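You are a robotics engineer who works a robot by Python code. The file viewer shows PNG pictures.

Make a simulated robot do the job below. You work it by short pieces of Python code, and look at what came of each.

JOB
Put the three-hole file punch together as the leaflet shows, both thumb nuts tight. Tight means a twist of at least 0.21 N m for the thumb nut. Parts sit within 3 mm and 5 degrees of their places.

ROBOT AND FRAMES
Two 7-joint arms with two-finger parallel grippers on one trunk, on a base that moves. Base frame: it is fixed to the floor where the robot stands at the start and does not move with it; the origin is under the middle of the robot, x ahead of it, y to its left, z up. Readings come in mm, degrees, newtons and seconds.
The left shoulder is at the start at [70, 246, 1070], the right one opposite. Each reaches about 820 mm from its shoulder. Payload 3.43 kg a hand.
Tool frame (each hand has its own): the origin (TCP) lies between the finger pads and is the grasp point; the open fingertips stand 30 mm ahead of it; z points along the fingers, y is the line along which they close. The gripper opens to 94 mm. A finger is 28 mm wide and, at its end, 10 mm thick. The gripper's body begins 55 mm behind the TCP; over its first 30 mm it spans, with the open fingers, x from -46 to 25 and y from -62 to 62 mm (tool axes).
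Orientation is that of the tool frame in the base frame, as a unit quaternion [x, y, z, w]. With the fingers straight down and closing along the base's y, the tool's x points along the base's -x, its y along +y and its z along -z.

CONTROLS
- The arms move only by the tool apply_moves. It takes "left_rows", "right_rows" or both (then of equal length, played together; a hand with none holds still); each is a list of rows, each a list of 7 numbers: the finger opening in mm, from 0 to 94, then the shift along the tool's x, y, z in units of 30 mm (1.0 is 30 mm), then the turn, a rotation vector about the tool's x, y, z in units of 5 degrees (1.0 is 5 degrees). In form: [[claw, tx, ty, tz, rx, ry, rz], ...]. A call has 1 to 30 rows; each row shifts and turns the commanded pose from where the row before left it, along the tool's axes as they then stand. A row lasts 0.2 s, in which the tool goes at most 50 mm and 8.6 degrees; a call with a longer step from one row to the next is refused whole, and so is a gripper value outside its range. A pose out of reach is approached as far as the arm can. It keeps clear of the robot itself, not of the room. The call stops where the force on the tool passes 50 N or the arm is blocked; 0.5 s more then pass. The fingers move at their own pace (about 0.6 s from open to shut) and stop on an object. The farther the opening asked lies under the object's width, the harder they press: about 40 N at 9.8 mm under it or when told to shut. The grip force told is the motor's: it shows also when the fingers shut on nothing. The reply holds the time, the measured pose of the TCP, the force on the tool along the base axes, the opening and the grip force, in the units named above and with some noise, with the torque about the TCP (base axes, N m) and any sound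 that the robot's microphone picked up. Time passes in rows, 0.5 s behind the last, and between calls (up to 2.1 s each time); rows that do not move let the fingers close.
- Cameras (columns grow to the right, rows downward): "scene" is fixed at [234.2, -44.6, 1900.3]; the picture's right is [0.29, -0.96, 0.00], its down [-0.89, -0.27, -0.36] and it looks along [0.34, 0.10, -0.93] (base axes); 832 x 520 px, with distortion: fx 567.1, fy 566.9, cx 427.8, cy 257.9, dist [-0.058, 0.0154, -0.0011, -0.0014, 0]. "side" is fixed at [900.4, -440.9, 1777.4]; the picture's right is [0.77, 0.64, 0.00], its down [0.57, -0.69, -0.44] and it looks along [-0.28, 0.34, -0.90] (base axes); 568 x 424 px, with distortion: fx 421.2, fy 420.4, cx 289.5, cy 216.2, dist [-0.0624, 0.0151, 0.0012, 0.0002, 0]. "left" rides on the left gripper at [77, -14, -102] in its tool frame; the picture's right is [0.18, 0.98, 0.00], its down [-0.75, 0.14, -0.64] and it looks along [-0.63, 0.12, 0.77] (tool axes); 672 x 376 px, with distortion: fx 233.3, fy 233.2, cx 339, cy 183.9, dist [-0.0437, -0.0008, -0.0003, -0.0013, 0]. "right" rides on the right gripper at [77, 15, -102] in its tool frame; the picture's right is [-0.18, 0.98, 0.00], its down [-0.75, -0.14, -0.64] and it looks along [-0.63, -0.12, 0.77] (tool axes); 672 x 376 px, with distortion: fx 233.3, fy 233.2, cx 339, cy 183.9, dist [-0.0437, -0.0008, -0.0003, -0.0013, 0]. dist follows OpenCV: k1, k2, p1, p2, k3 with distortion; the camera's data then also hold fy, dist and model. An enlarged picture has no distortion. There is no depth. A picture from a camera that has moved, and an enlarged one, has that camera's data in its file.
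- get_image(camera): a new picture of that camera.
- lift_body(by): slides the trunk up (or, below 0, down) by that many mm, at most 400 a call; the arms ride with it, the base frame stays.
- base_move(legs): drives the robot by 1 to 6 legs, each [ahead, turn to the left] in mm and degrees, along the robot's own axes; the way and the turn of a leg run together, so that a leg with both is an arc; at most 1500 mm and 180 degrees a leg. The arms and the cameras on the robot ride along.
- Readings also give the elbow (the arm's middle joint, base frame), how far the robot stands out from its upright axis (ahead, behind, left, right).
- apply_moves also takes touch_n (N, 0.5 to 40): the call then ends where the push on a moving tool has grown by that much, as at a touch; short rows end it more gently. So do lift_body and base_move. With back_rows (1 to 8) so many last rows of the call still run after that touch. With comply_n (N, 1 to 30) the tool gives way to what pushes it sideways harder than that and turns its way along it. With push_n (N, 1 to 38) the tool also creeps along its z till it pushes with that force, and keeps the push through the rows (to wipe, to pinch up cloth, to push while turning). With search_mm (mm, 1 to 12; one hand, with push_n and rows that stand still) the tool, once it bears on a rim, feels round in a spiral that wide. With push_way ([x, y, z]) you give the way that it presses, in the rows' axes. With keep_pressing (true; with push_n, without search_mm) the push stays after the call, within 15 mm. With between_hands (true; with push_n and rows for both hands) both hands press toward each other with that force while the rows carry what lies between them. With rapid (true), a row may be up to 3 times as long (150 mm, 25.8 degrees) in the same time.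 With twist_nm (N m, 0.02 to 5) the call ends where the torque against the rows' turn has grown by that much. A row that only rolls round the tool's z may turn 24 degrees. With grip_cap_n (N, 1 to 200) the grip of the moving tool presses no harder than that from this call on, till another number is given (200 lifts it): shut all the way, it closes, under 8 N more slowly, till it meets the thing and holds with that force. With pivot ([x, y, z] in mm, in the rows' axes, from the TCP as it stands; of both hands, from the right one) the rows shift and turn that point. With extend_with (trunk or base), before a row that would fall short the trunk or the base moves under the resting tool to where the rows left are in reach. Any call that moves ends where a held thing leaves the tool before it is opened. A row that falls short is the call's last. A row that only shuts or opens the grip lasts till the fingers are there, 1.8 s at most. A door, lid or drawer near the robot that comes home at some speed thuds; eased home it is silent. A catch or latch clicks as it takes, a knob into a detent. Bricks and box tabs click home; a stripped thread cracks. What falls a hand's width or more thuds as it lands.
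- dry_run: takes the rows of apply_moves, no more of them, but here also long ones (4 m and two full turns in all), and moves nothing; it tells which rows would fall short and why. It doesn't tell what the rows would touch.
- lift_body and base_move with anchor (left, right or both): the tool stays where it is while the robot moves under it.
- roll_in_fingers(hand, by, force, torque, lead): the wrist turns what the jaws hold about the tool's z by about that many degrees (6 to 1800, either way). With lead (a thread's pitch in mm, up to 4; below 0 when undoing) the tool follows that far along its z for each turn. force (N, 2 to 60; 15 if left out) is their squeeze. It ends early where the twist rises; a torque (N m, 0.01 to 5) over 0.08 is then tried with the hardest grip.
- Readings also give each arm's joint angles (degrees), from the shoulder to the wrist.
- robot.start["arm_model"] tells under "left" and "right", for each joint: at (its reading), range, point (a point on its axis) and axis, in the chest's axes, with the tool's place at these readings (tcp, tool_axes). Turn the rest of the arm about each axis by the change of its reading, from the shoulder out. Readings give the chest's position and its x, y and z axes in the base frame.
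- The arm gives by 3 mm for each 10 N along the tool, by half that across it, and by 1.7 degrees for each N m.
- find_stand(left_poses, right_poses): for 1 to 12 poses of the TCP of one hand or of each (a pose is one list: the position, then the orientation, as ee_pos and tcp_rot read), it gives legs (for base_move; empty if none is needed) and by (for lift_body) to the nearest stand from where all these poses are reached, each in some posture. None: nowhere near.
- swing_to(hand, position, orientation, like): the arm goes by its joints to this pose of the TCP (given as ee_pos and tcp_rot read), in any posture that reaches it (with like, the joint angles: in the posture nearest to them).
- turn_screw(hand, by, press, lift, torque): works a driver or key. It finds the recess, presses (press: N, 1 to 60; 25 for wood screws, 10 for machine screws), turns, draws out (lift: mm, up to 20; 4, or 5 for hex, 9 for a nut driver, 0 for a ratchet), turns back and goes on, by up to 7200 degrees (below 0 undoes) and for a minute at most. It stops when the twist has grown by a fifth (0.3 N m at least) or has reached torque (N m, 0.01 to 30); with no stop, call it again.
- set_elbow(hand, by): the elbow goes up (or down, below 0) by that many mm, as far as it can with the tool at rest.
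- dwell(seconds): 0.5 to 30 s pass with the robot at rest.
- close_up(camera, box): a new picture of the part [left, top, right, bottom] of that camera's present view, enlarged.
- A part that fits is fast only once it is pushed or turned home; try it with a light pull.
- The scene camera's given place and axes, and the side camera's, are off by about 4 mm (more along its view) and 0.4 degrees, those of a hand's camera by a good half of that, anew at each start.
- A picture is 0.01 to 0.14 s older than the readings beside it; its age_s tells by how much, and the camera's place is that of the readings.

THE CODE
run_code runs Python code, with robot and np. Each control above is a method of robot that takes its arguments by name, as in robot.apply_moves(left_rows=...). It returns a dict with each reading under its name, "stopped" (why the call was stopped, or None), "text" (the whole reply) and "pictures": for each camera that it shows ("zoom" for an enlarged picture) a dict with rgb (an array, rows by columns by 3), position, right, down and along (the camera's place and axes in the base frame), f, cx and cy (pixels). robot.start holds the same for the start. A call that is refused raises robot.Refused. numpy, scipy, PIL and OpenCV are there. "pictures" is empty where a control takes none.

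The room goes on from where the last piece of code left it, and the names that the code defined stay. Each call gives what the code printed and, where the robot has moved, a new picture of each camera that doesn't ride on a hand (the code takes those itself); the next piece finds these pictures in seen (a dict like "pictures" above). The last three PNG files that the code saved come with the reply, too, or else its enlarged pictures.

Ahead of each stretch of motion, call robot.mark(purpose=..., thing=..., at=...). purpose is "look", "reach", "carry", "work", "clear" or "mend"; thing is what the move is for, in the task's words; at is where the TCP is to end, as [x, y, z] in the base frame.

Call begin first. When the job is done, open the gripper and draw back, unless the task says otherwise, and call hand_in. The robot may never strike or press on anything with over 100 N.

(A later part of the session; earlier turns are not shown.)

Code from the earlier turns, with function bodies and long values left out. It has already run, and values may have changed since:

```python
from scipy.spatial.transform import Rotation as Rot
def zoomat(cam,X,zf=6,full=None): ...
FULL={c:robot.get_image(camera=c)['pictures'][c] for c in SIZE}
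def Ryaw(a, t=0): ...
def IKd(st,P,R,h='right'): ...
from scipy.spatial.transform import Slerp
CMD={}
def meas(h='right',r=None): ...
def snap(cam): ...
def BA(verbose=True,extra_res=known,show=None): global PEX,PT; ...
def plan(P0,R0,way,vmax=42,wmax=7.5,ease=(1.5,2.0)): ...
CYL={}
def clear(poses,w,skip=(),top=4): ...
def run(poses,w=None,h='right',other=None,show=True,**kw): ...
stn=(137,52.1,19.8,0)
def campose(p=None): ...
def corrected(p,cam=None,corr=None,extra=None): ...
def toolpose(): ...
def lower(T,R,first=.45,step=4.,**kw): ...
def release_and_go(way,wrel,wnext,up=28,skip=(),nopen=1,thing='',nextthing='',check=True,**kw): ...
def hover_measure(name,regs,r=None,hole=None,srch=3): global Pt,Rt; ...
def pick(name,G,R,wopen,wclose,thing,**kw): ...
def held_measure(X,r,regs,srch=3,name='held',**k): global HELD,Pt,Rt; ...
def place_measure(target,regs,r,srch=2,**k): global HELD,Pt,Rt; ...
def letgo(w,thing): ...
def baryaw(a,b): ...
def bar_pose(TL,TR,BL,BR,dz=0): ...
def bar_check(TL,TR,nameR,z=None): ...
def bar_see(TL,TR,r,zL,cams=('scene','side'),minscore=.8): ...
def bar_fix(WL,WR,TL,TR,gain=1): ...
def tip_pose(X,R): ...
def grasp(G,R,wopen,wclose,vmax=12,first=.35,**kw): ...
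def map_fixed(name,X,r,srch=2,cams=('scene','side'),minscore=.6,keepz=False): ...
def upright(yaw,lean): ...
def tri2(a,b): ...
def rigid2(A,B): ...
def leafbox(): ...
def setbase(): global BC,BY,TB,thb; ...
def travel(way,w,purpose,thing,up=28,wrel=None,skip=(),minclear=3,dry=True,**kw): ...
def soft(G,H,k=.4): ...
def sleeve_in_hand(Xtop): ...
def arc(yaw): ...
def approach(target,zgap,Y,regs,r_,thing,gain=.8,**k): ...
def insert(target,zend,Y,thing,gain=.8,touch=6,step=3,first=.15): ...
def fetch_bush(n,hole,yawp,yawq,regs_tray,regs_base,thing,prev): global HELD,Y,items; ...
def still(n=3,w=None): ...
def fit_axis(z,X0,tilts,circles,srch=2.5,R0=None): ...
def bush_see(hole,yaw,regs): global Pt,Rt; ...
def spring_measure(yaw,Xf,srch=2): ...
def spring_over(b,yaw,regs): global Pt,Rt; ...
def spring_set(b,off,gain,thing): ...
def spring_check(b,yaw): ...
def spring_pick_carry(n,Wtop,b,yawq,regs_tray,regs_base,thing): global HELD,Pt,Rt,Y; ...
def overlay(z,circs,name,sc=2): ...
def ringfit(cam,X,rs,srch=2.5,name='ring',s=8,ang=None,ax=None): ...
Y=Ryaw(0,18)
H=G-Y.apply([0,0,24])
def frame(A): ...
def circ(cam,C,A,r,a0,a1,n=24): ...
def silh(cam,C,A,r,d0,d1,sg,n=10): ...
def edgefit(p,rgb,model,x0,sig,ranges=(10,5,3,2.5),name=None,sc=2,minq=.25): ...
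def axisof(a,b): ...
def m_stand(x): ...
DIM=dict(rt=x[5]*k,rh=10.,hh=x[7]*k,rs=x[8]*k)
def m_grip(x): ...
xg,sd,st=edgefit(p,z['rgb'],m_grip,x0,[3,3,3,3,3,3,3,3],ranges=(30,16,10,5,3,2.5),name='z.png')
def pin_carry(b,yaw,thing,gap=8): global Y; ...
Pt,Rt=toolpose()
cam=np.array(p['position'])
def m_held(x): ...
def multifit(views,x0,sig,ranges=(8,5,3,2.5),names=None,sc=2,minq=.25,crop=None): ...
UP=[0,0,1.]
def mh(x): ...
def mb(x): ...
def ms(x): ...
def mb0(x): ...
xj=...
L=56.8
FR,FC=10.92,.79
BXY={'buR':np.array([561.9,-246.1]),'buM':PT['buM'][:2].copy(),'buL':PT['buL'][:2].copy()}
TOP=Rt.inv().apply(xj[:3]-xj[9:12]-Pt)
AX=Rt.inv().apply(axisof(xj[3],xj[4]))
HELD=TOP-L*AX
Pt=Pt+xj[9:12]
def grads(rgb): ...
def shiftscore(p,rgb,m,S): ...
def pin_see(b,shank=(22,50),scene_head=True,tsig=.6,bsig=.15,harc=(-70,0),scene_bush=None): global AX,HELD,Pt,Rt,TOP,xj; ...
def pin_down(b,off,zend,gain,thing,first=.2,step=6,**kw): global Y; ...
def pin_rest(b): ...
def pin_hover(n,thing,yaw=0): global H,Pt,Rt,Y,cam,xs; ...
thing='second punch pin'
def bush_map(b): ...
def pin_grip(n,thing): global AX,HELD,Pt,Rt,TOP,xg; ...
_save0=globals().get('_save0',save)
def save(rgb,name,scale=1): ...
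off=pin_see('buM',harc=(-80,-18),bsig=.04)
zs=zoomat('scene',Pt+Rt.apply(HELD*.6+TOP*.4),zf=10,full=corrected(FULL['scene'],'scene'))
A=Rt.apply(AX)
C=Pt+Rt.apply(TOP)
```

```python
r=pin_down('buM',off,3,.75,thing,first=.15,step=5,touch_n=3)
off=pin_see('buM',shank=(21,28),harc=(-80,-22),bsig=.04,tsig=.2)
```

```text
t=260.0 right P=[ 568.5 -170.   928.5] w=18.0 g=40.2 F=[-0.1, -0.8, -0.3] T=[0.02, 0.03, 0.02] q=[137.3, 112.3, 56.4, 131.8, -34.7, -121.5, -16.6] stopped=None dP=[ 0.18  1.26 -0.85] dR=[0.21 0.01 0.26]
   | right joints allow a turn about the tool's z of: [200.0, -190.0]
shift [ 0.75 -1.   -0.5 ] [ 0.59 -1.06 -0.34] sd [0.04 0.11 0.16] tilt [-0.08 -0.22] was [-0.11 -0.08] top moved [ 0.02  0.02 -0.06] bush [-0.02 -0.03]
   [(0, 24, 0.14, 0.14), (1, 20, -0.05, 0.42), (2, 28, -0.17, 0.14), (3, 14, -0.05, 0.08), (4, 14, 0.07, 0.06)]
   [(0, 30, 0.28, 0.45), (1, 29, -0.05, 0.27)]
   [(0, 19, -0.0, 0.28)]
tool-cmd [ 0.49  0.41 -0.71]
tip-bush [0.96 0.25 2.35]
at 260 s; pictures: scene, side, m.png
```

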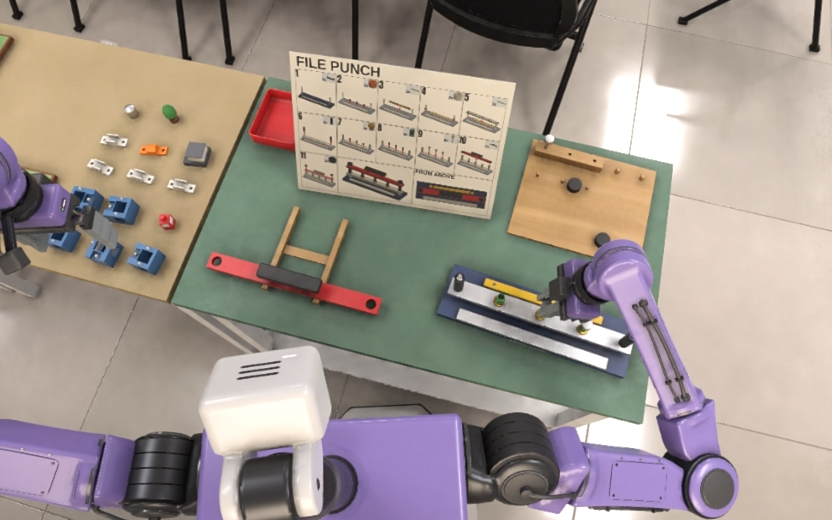

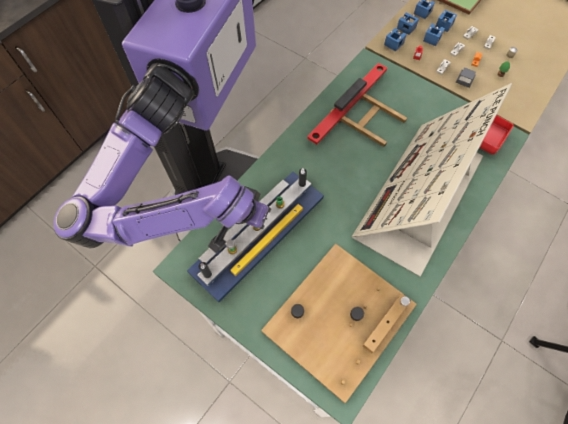

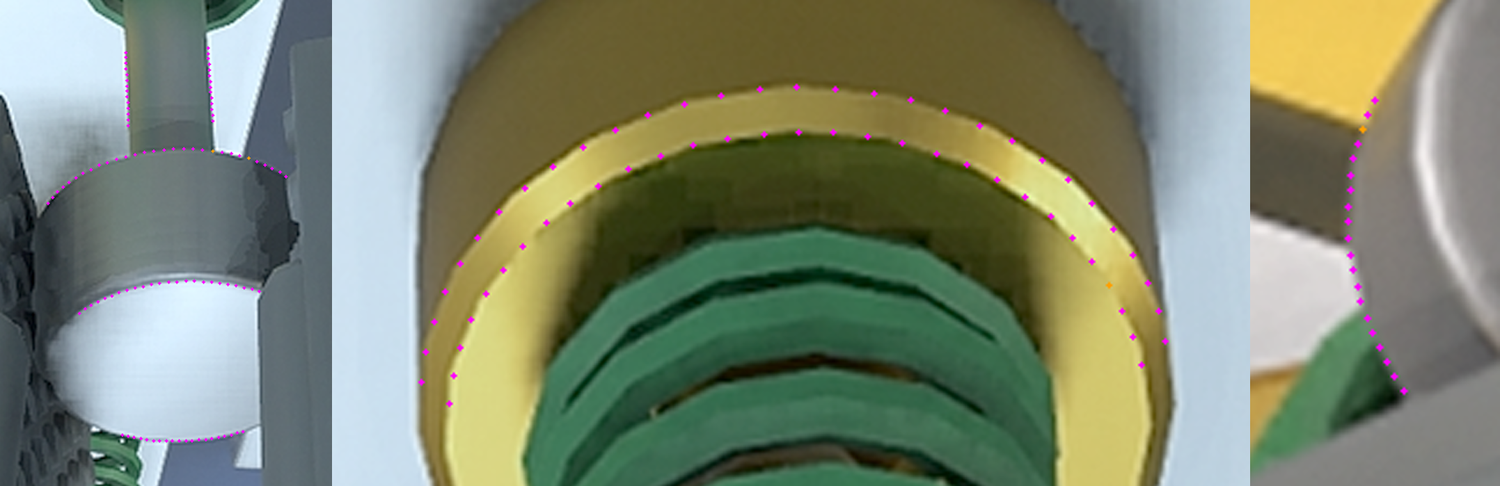

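```python
r=pin_down('buM',off,-23.4,.8,thing,first=.06,step=3,touch_n=4)
d=(meas()[0]+meas()[1].apply(HELD))[2]-855.35;print('tip z over bush top',d)
if d<-19:
    letgo(34,thing);zt=pin_rest('buM');CYL['sgM']=(PT['buM']*[1,1,0]+[0,0,889.6],10)
else:
    snap('right');z=zoomat('right',[*BXY['buM'],880],zf=3.5,full=corrected(FULL['right'],'right'));save(z['rgb'],'z.png',2)
```

```text
t=262.8 right P=[ 568.1 -169.8  902.8] w=18.0 g=40.6 F=[0.6, -0.8, 0.3] T=[0.0, -0.03, -0.02] q=[137.0, 114.5, 52.6, 132.2, -40.3, -118.5, -20.2] stopped=stopped in row 10 (right hand): the force on the tool changed by as much as was asked; the commanded pose now lies on the row's line, as far along as the tool got dP=[-0.05  0.96 -0.12] dR=[ 0.43  0.   -0.04]
   | right joints allow a turn about the tool's z of: [200.0, -180.0] | stopped in row 10 (right hand): the force on the tool changed by as much as was asked; the commanded pose now lies on the row's line, as far along as the tool got
tip z over bush top -23.459788763391884
t=263.4 right P=[ 568.1 -169.8  902.6] w=34.0 g=0.2 F=[-0.2, -0.1, -0.6] T=[0.0, 0.02, 0.03] q=[137.0, 114.5, 52.5, 132.2, -40.3, -118.5, -20.2] stopped=None dP=[ 0.   0.  -0.2] dR=[-0.09  0.04  0.17]
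   | left_mean force: [-0.09, -0.07, -0.04] | right_mean force: [0.22, -0.37, 0.04] | right joints allow a turn about the tool's z of: [200.0, -180.0]
head [  0.11   0.04 889.24] shift [ 0.61 -1.99 -0.8 ] [[(0, 29, 0.23, 0.42), (1, 30, -0.06, 0.16), (2, 24, 0.13, 0.23), (3, 20, -0.02, 0.5), (4, 26, -0.12, 0.19)]]
at 263 s; pictures: scene, side, m.png
```

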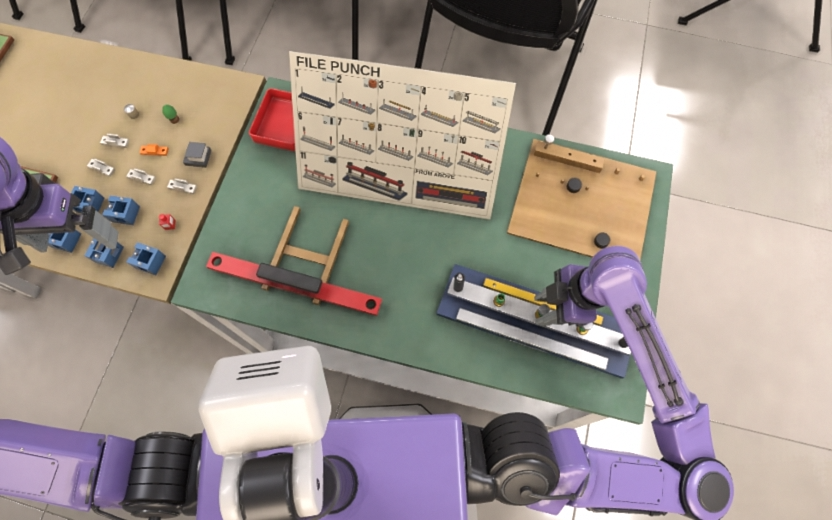

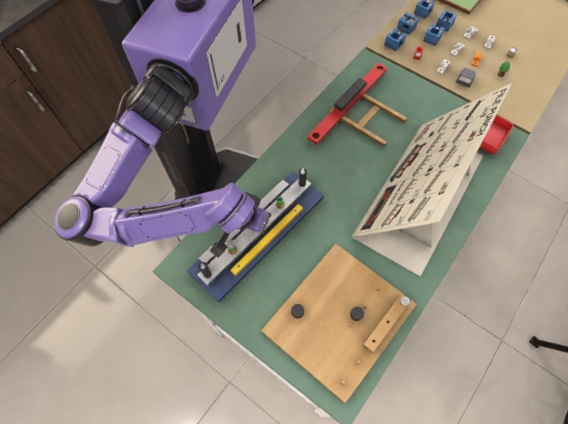

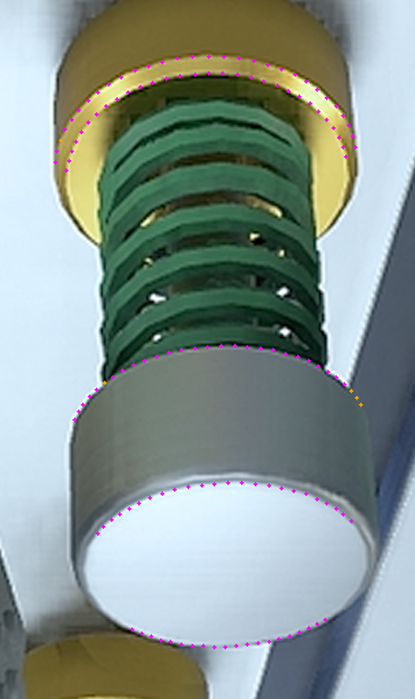

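```python
for yaw in(0,10,18):
    Yq=Ryaw(yaw,18);C=PT['pin1']-[0,0,5]+[0,1.8,0];G=C-Yq.apply([0,0,21]);print(yaw,round(IKd(stn,G,Yq)),clear([(G,Yq),(G-Yq.apply([0,0,24]),Yq),(G+[0,0,55],Yq),(G+[-60,0,70],Yq)],34,skip=('pin1',)),G-Yq.apply([0,0,190]))
snap('side');z=zoomat('side',[860,-40,900],zf=3.5,full=corrected(FULL['side'],'side'));save(z['rgb'],'z.png',2)
```

```text
0 597 [('block', 17.9, 0), ('leaflet', 23.4, 3), ('board', 39.9, 0), ('table', 45.4, 0)] [ 880.3   -92.86 1060.5 ]
10 597 [('block', 17.9, 0), ('leaflet', 25.5, 3), ('board', 39.9, 0), ('table', 45.4, 0)] [ 881.29 -104.18 1060.5 ]
18 599 [('block', 17.9, 0), ('leaflet', 26.9, 3), ('board', 39.9, 0), ('table', 45.4, 0)] [ 883.49 -113.01 1060.5 ]
at 263 s; pictures: z.png
```

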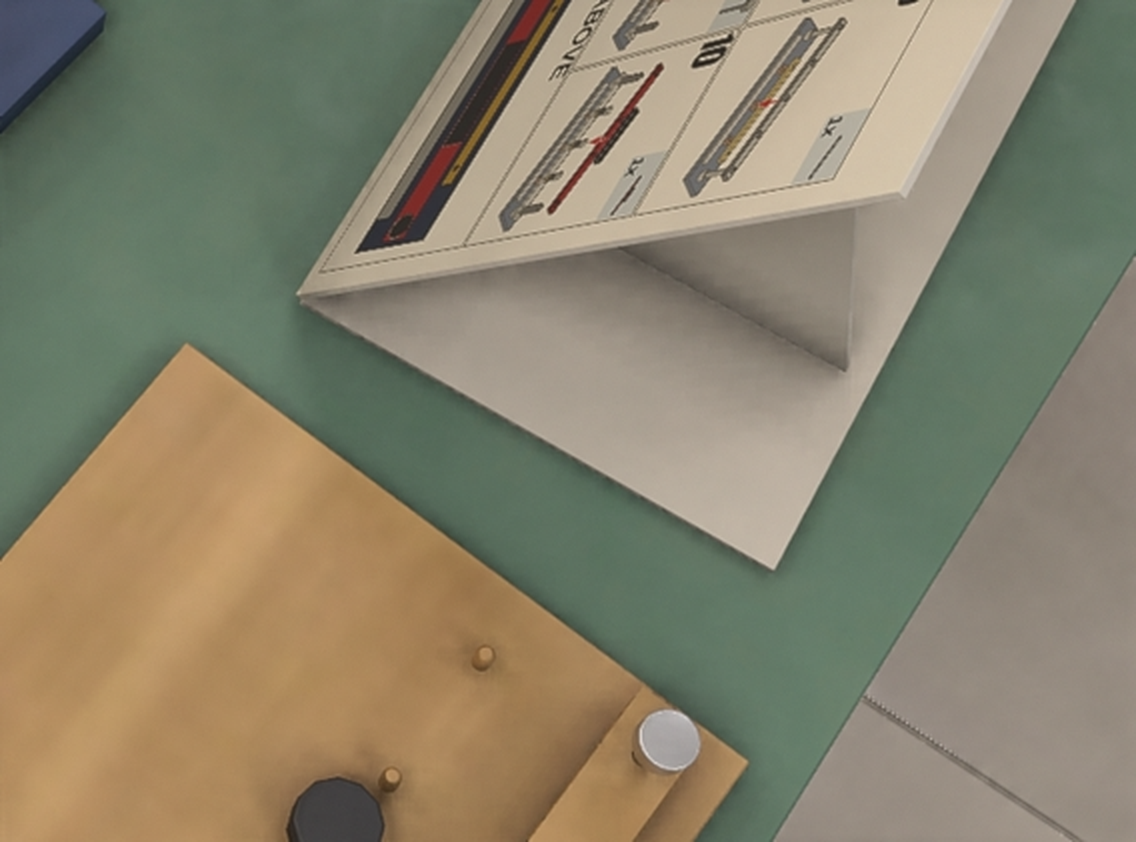

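```python
thing='third punch pin';pin_hover('pin1',thing,yaw=10)
```

```text
wrist 597
16 rows [('sgM', 6.7, 0), ('pin1', 10.8, 15), ('buM', 28.5, 0)]
t=267.1 right P=[929.3 -96.2 901.1] w=34.0 g=0.0 F=[0.4, -0.1, -0.1] T=[0.0, -0.01, -0.03] q=[108.9, 37.2, 49.4, 50.8, -44.8, -72.4, 36.9] stopped=None dP=[-2.51 -0.93 -1.52] dR=[-0.21  0.31 -0.03]
   | right joints allow a turn about the tool's z of: [160.0, -210.0]
[946.   -94.27 866.85   3.1   -3.49  -1.95   2.75] [[(0, 29, 0.27, 0.6), (1, 24, 0.01, 0.43), (2, 30, -0.19, 0.26), (3, 10, 0.96, 0.35), (4, 9, -0.11, 0.11), (5, 9, -0.49, 0.23), (6, 8, 0.26, 0.73), (7, 30, -0.04, 0.16)]]
at 267 s; pictures: scene, side, m.png
```

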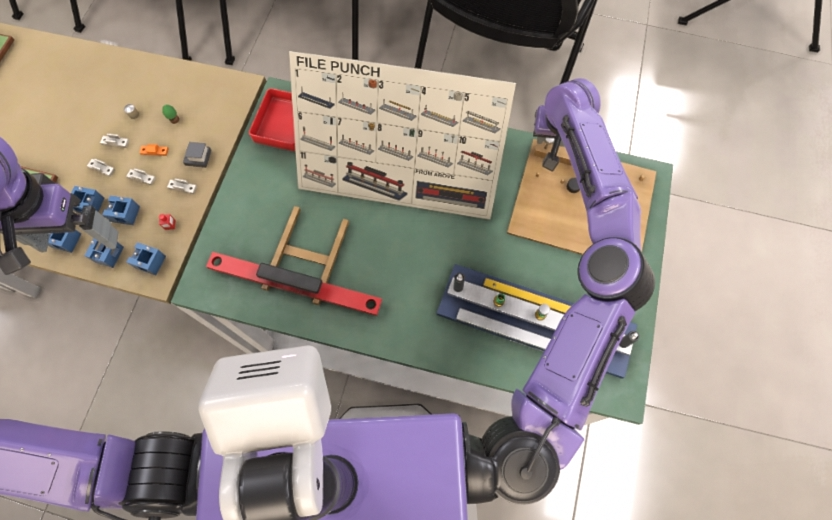

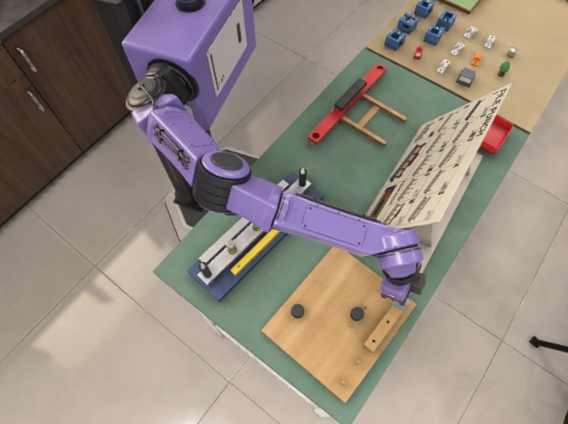

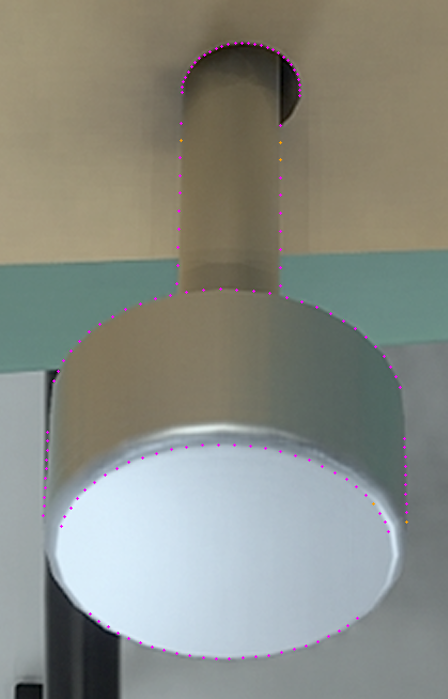

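```python
xs[:3]+=[.8,0,-.8];bush_map('buL');PT['buL'][:2]=BXY['buL'];pin_grip('pin1',thing)
```

```text
buL [570.02 -80.7 ] d [-0.02 -0.03] [[(0, 40, 0.03, 0.36)]]
t=269.1 right P=[941.2 -94.5 879.9] w=18.5 g=40.4 F=[-0.1, 1.1, 0.4] T=[0.01, 0.02, 0.04] q=[104.4, 34.1, 49.9, 44.6, -43.6, -70.5, 34.1] stopped=None dP=[ 1.79 -0.9  -1.13] dR=[-0.23 -0.15 -0.4 ]
   | left_mean force: [0.21, -0.11, 0.03] | right_mean force: [0.2, -0.11, 0.17] | right joints allow a turn about the tool's z of: [150.0, -210.0]
[945.62 -92.8  865.33   2.    -2.93] [0.17 0.04 0.15 0.18 0.09] [[(0, 24, -0.01, 0.95), (1, 20, 0.07, 0.36), (2, 29, 0.03, 0.52), (3, 9, -0.11, 0.43), (4, 4, 0.43, 0.14)]]
AX [-0.33 -0.06 -0.94] TOP [ 0.2  -0.76 15.94] tip [19.09  2.46 69.4 ]
at 269 s; pictures: scene, side, m.png
```

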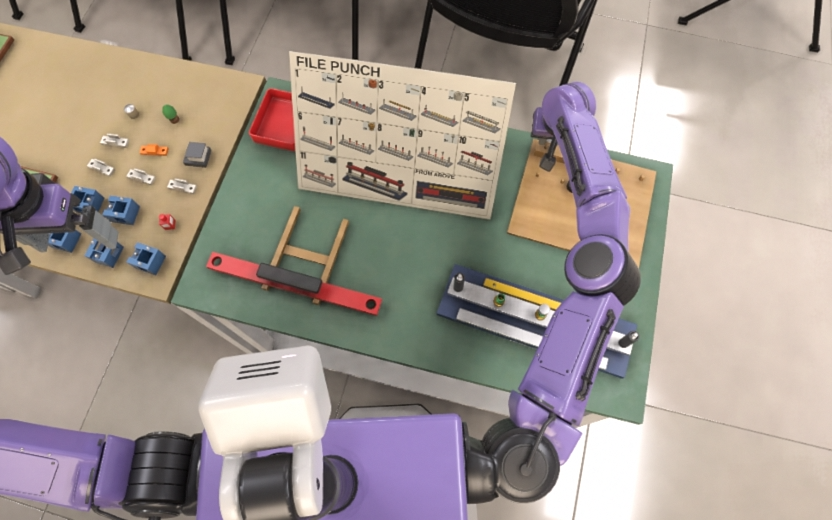

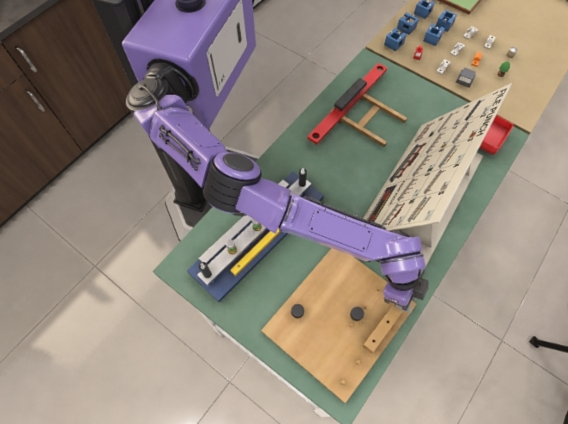

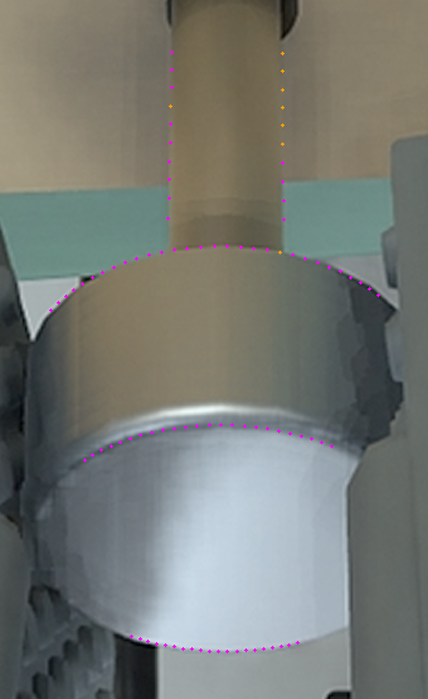

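```python
pin_carry('buL',106,thing)
off=pin_see('buL',harc=(-90,-35),bsig=.04,tsig=1.5)
A=Rt.apply(AX);C=Pt+Rt.apply(TOP)-xj[7:]
zt=zoomat('right',C-50*A,zf=8,full=corrected(FULL['right'],'right'));overlay(zt,[(C-L*A,2.4,A,(255,0,255)),(C-(L-1)*A,3,A,(255,255,0))],'z.png');
zs=zoomat('scene',Pt+Rt.apply(HELD*.6+TOP*.4),zf=10,full=corrected(FULL['scene'],'scene'));C=Pt+Rt.apply(TOP)
overlay(zs,[(C,9.2,A,(255,0,255)),(C-10*A,10,A,(255,0,255)),(C-L*A,2.4,A,(255,255,0))],'zs.png',1.5);
```

```text
20 [('block', 21.2, 0), ('leaflet', 29.0, 7), ('board', 43.2, 0), ('sgL', 45.9, 19)] tip z [811. 816. 822. 829. 837. 853. 868. 876. 883. 891. 896. 900. 903. 904. 903. 902. 901. 900. 889. 884.] wrist 299
t=273.7 right P=[569.9 -87.1 955.3] w=18.4 g=39.5 F=[-0.5, 0.1, -0.4] T=[0.02, 0.0, 0.0] q=[138.9, 94.4, 54.2, 134.6, -39.7, -103.3, -11.6] stopped=None dP=[ 0.01 -1.03 -1.02] dR=[-0.27  0.07 -0.27]
   | right joints allow a turn about the tool's z of: [180.0, -160.0]
shift [ 1.5  -2.25  0.5 ] [ 1.49 -1.78 -0.39] sd [0.06 0.13 0.22] tilt [-0.43  0.51] was [0.05 0.21] top moved [ 0.45  0.19 -0.62] bush [-0.04 -0.06]
   [(0, 24, 0.06, 0.13), (1, 20, -0.02, 0.18), (2, 29, -0.09, 0.16), (3, 14, -0.22, 0.24), (4, 14, 0.23, 0.07)]
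   [(0, 29, 0.26, 0.43), (1, 29, -0.0, 0.37)]
   [(0, 16, -0.03, 0.34)]
tool-cmd [ 1.1  -2.2  -0.07]
tip-bush [ 1.52 -3.38 29.49]
at 274 s; pictures: scene, side, m.png, z.png, zs.png
```

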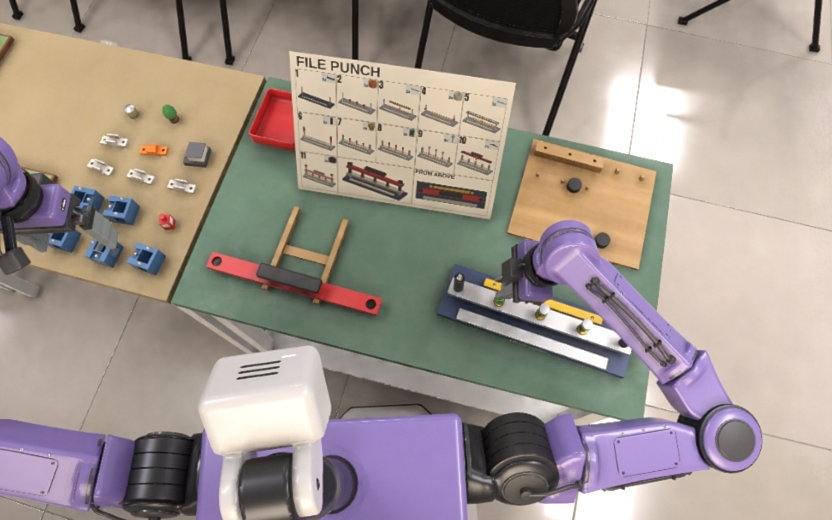

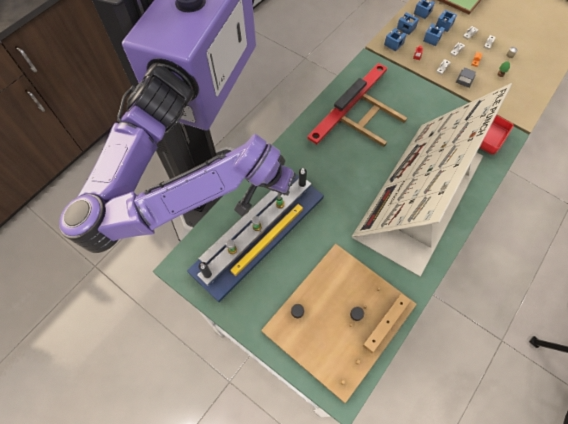

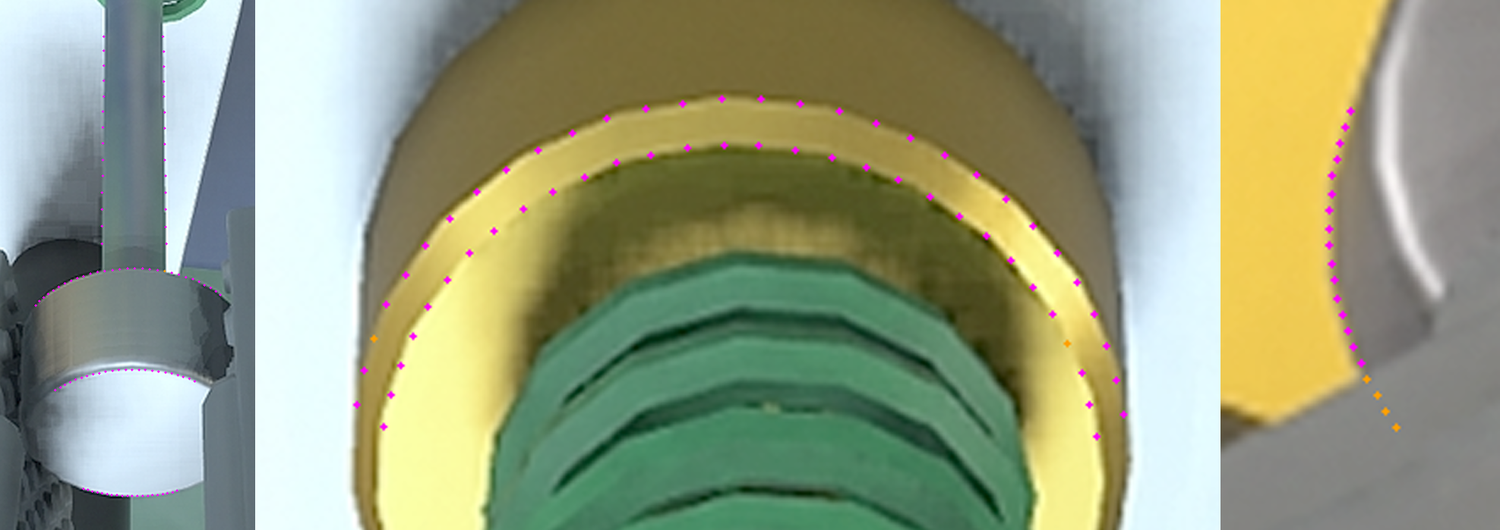

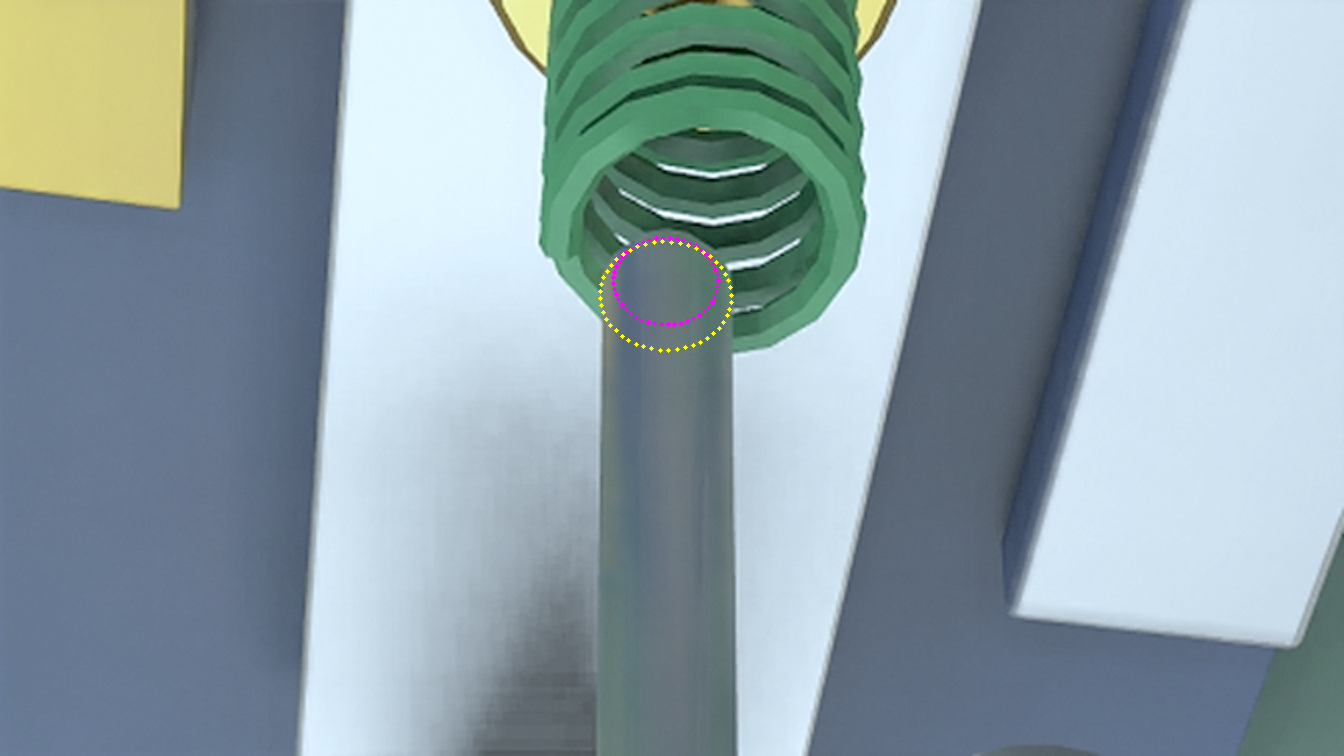

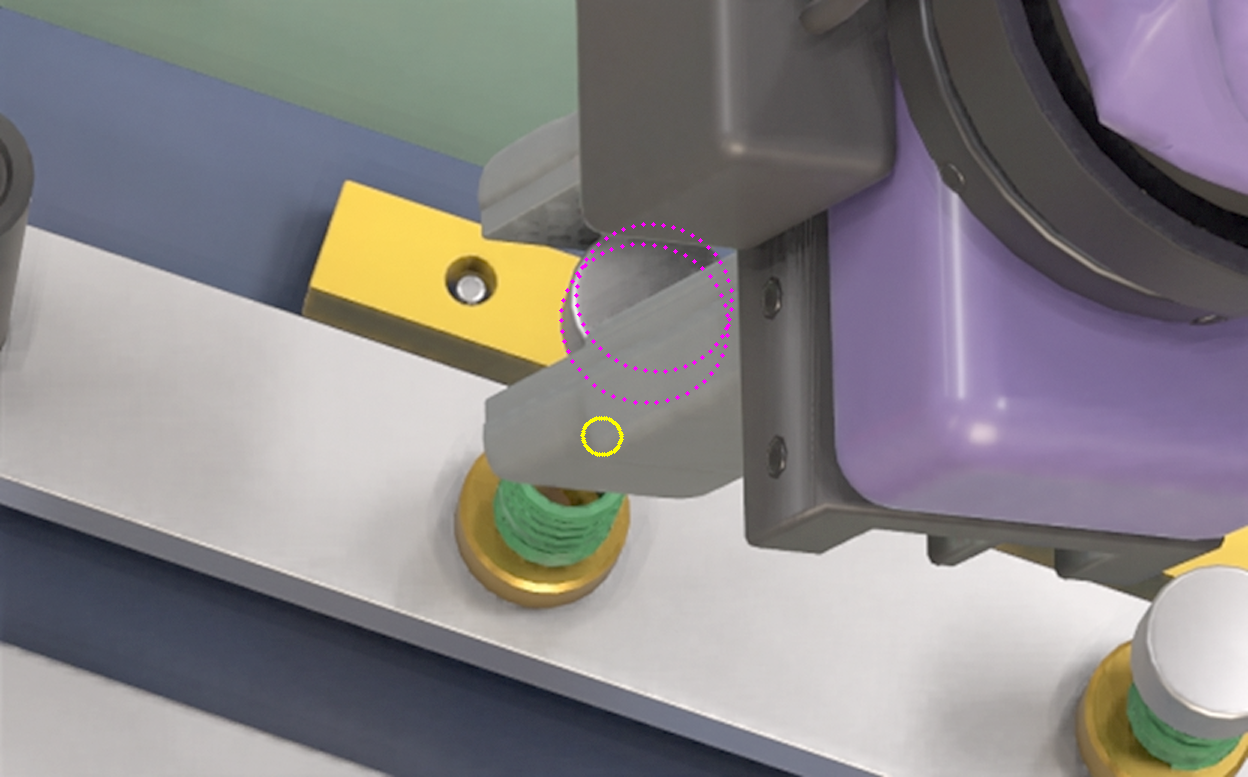

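```python
off=off+[.05,-.2,0]
r=pin_down('buL',off,3,.82,thing,first=.08,step=4,touch_n=3)
off=pin_see('buL',shank=(21,28),harc=(-90,-42),bsig=.04,tsig=.2)
```

```text
t=275.7 right P=[569.  -84.1 928.7] w=18.4 g=40.0 F=[0.2, 0.4, -0.2] T=[0.03, -0.02, 0.02] q=[136.7, 95.4, 51.2, 135.4, -45.3, -98.6, -14.8] stopped=None dP=[-1.29  2.08 -1.03] dR=[-0.17 -0.29 -0.13]
   | right joints allow a turn about the tool's z of: [180.0, -160.0]
shift [ 1.   -1.25 -0.5 ] [ 0.99 -1.17 -0.46] sd [0.05 0.11 0.17] tilt [-0.24  0.19] was [-0.21  0.14] top moved [ 0.03  0.02 -0.06] bush [-0.02 -0.05]
   [(0, 24, 0.07, 0.13), (1, 20, -0.08, 0.22), (2, 28, -0.13, 0.13), (3, 14, -0.3, 0.06), (4, 14, 0.31, 0.06)]
   [(0, 29, 0.26, 0.35), (1, 30, -0.01, 0.32)]
   [(0, 20, -0.09, 0.39)]
tool-cmd [0.62 0.17 0.01]
tip-bush [ 1.21 -0.69  3.04]
at 276 s; pictures: scene, side, m.png
```

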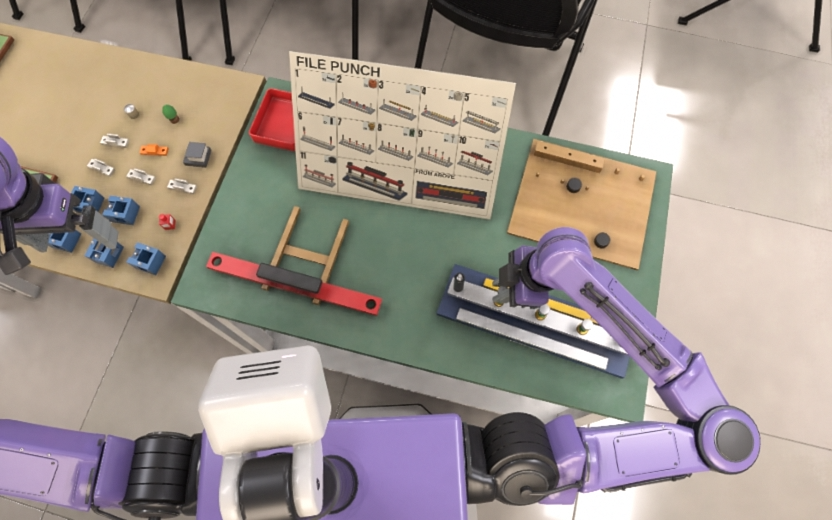

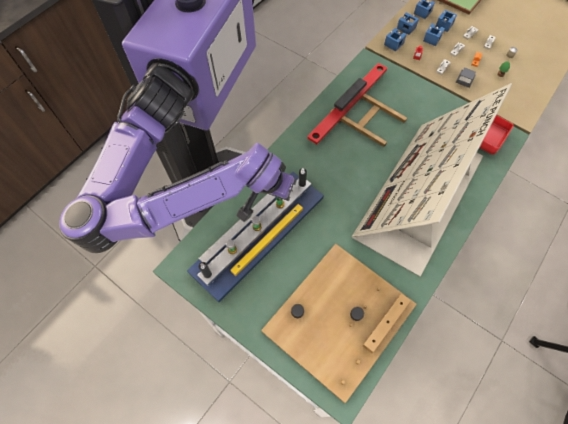

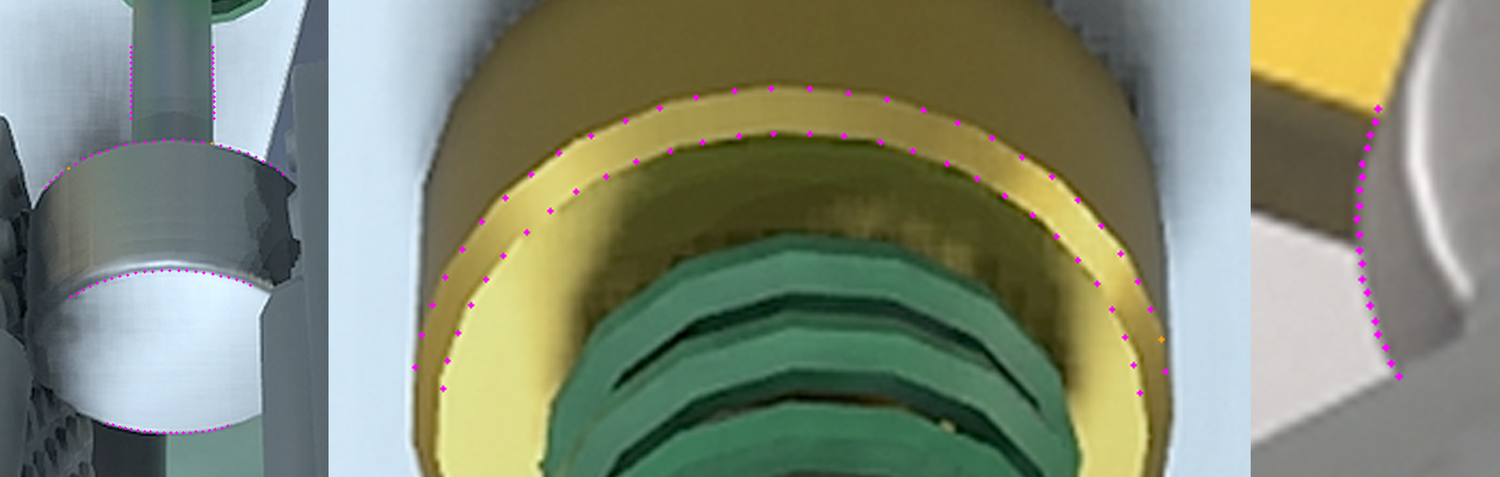

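```python
r=pin_down('buL',off+[0,-.2,0],-23.4,.85,thing,first=.07,step=3,touch_n=4)
d=(meas()[0]+meas()[1].apply(HELD))[2]-855.35;print('tip z over bush top',d)
if d<-19:
    letgo(34,thing);zt=pin_rest('buL');CYL['sgL']=(PT['buL']*[1,1,0]+[0,0,889.6],10)
else:
    snap('right');z=zoomat('right',[*BXY['buL'],880],zf=3.5,full=corrected(FULL['right'],'right'));save(z['rgb'],'z.png',2)
```

```text
t=278.5 right P=[568.4 -83.9 903.4] w=18.4 g=39.6 F=[0.3, -0.1, 0.6] T=[0.01, 0.0, 0.04] q=[134.6, 96.2, 48.4, 136.0, -50.8, -94.5, -17.5] stopped=stopped in row 10 (right hand): the force on the tool changed by as much as was asked; the commanded pose now lies on the row's line, as far along as the tool got dP=[-1.77  1.78  0.12] dR=[-0.22 -0.31 -0.15]
   | right joints allow a turn about the tool's z of: [190.0, -150.0] | stopped in row 10 (right hand): the force on the tool changed by as much as was asked; the commanded pose now lies on the row's line, as far along as the tool got
tip z over bush top -23.293085009222864
t=279.1 right P=[568.5 -84.2 903.2] w=34.3 g=0.2 F=[0.0, -0.1, 0.3] T=[0.0, -0.02, 0.01] q=[134.6, 96.6, 48.3, 135.9, -50.7, -94.3, -17.9] stopped=None dP=[ 0.1 -0.3 -0.2] dR=[ 0.56  0.17 -0.05]
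   | left_mean force: [0.19, 0.29, -0.15] | right_mean force: [0.27, 0.3, 0.26] | right joints allow a turn about the tool's z of: [190.0, -150.0]
head [ -0.22   0.04 889.39] shift [ 0.34 -0.51 -2.05] [[(0, 29, 0.24, 0.42), (1, 30, -0.06, 0.16), (2, 24, 0.18, 0.18), (3, 20, 0.12, 0.43), (4, 30, -0.1, 0.42)]]
at 279 s; pictures: scene, side, m.png
```

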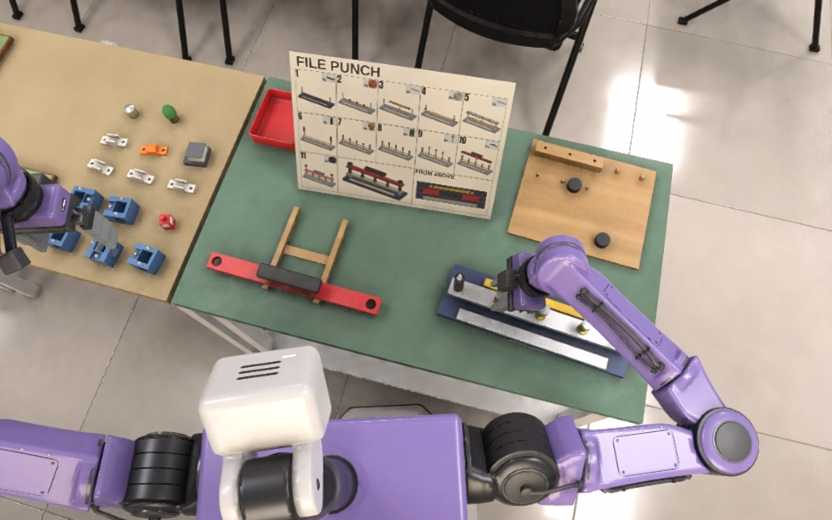

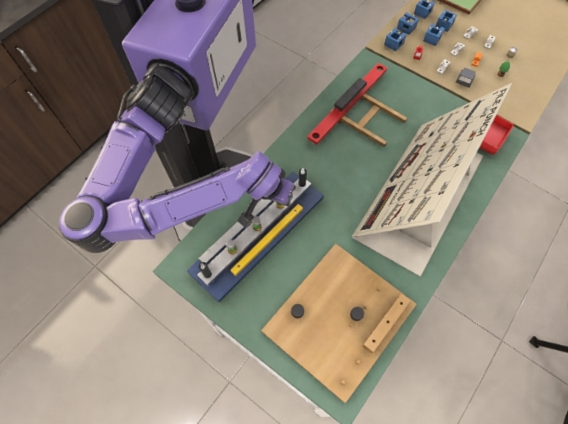

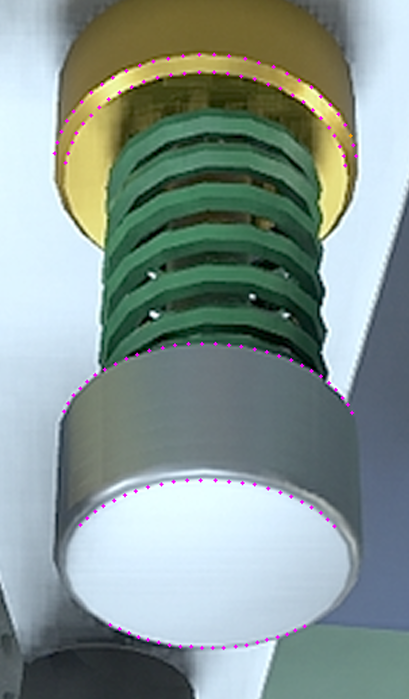

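```python
snap('scene');snap('side');items=[]
for n in('redL','redR'): map_fixed(n,PT[n],10.5)
Cb=(PT['redL']+PT['redR'])/2;print(Cb,baryaw('redL','redR'),np.linalg.norm(PT['redL']-PT['redR']))
z1=zoomat('scene',Cb+[0,0,20],zf=7,full=corrected(FULL['scene'],'scene'));z2=zoomat('side',Cb+[0,0,20],zf=7,full=corrected(FULL['side'],'side'))
save(z1['rgb'],'a.png',1.7);save(z2['rgb'],'b.png',2.2)
z3=robot.close_up(camera='scene',box=[330,135,500,225])['pictures']['zoom'];save(z3['rgb'],'c.png',1.8);print(np.array(z1['rgb']).shape,np.array(z2['rgb']).shape)
```

```text
redL [492.03 487.74 826.17] d [ 0.08  0.06 -0.2 ] [0.06 0.06] [('scene', np.float64(1.02)), ('side', np.float64(0.84))]
redR [498.14 157.75 826.21] d [-0.01  0.02 -0.14] [0.03 0.03] [('scene', np.float64(1.08)), ('side', np.float64(0.96))]
[495.08 322.74 826.19] 91.06065251955125 330.0485944170835
(518, 832, 3) (421, 568, 3)
at 279 s; pictures: a.png, b.png, c.png
```

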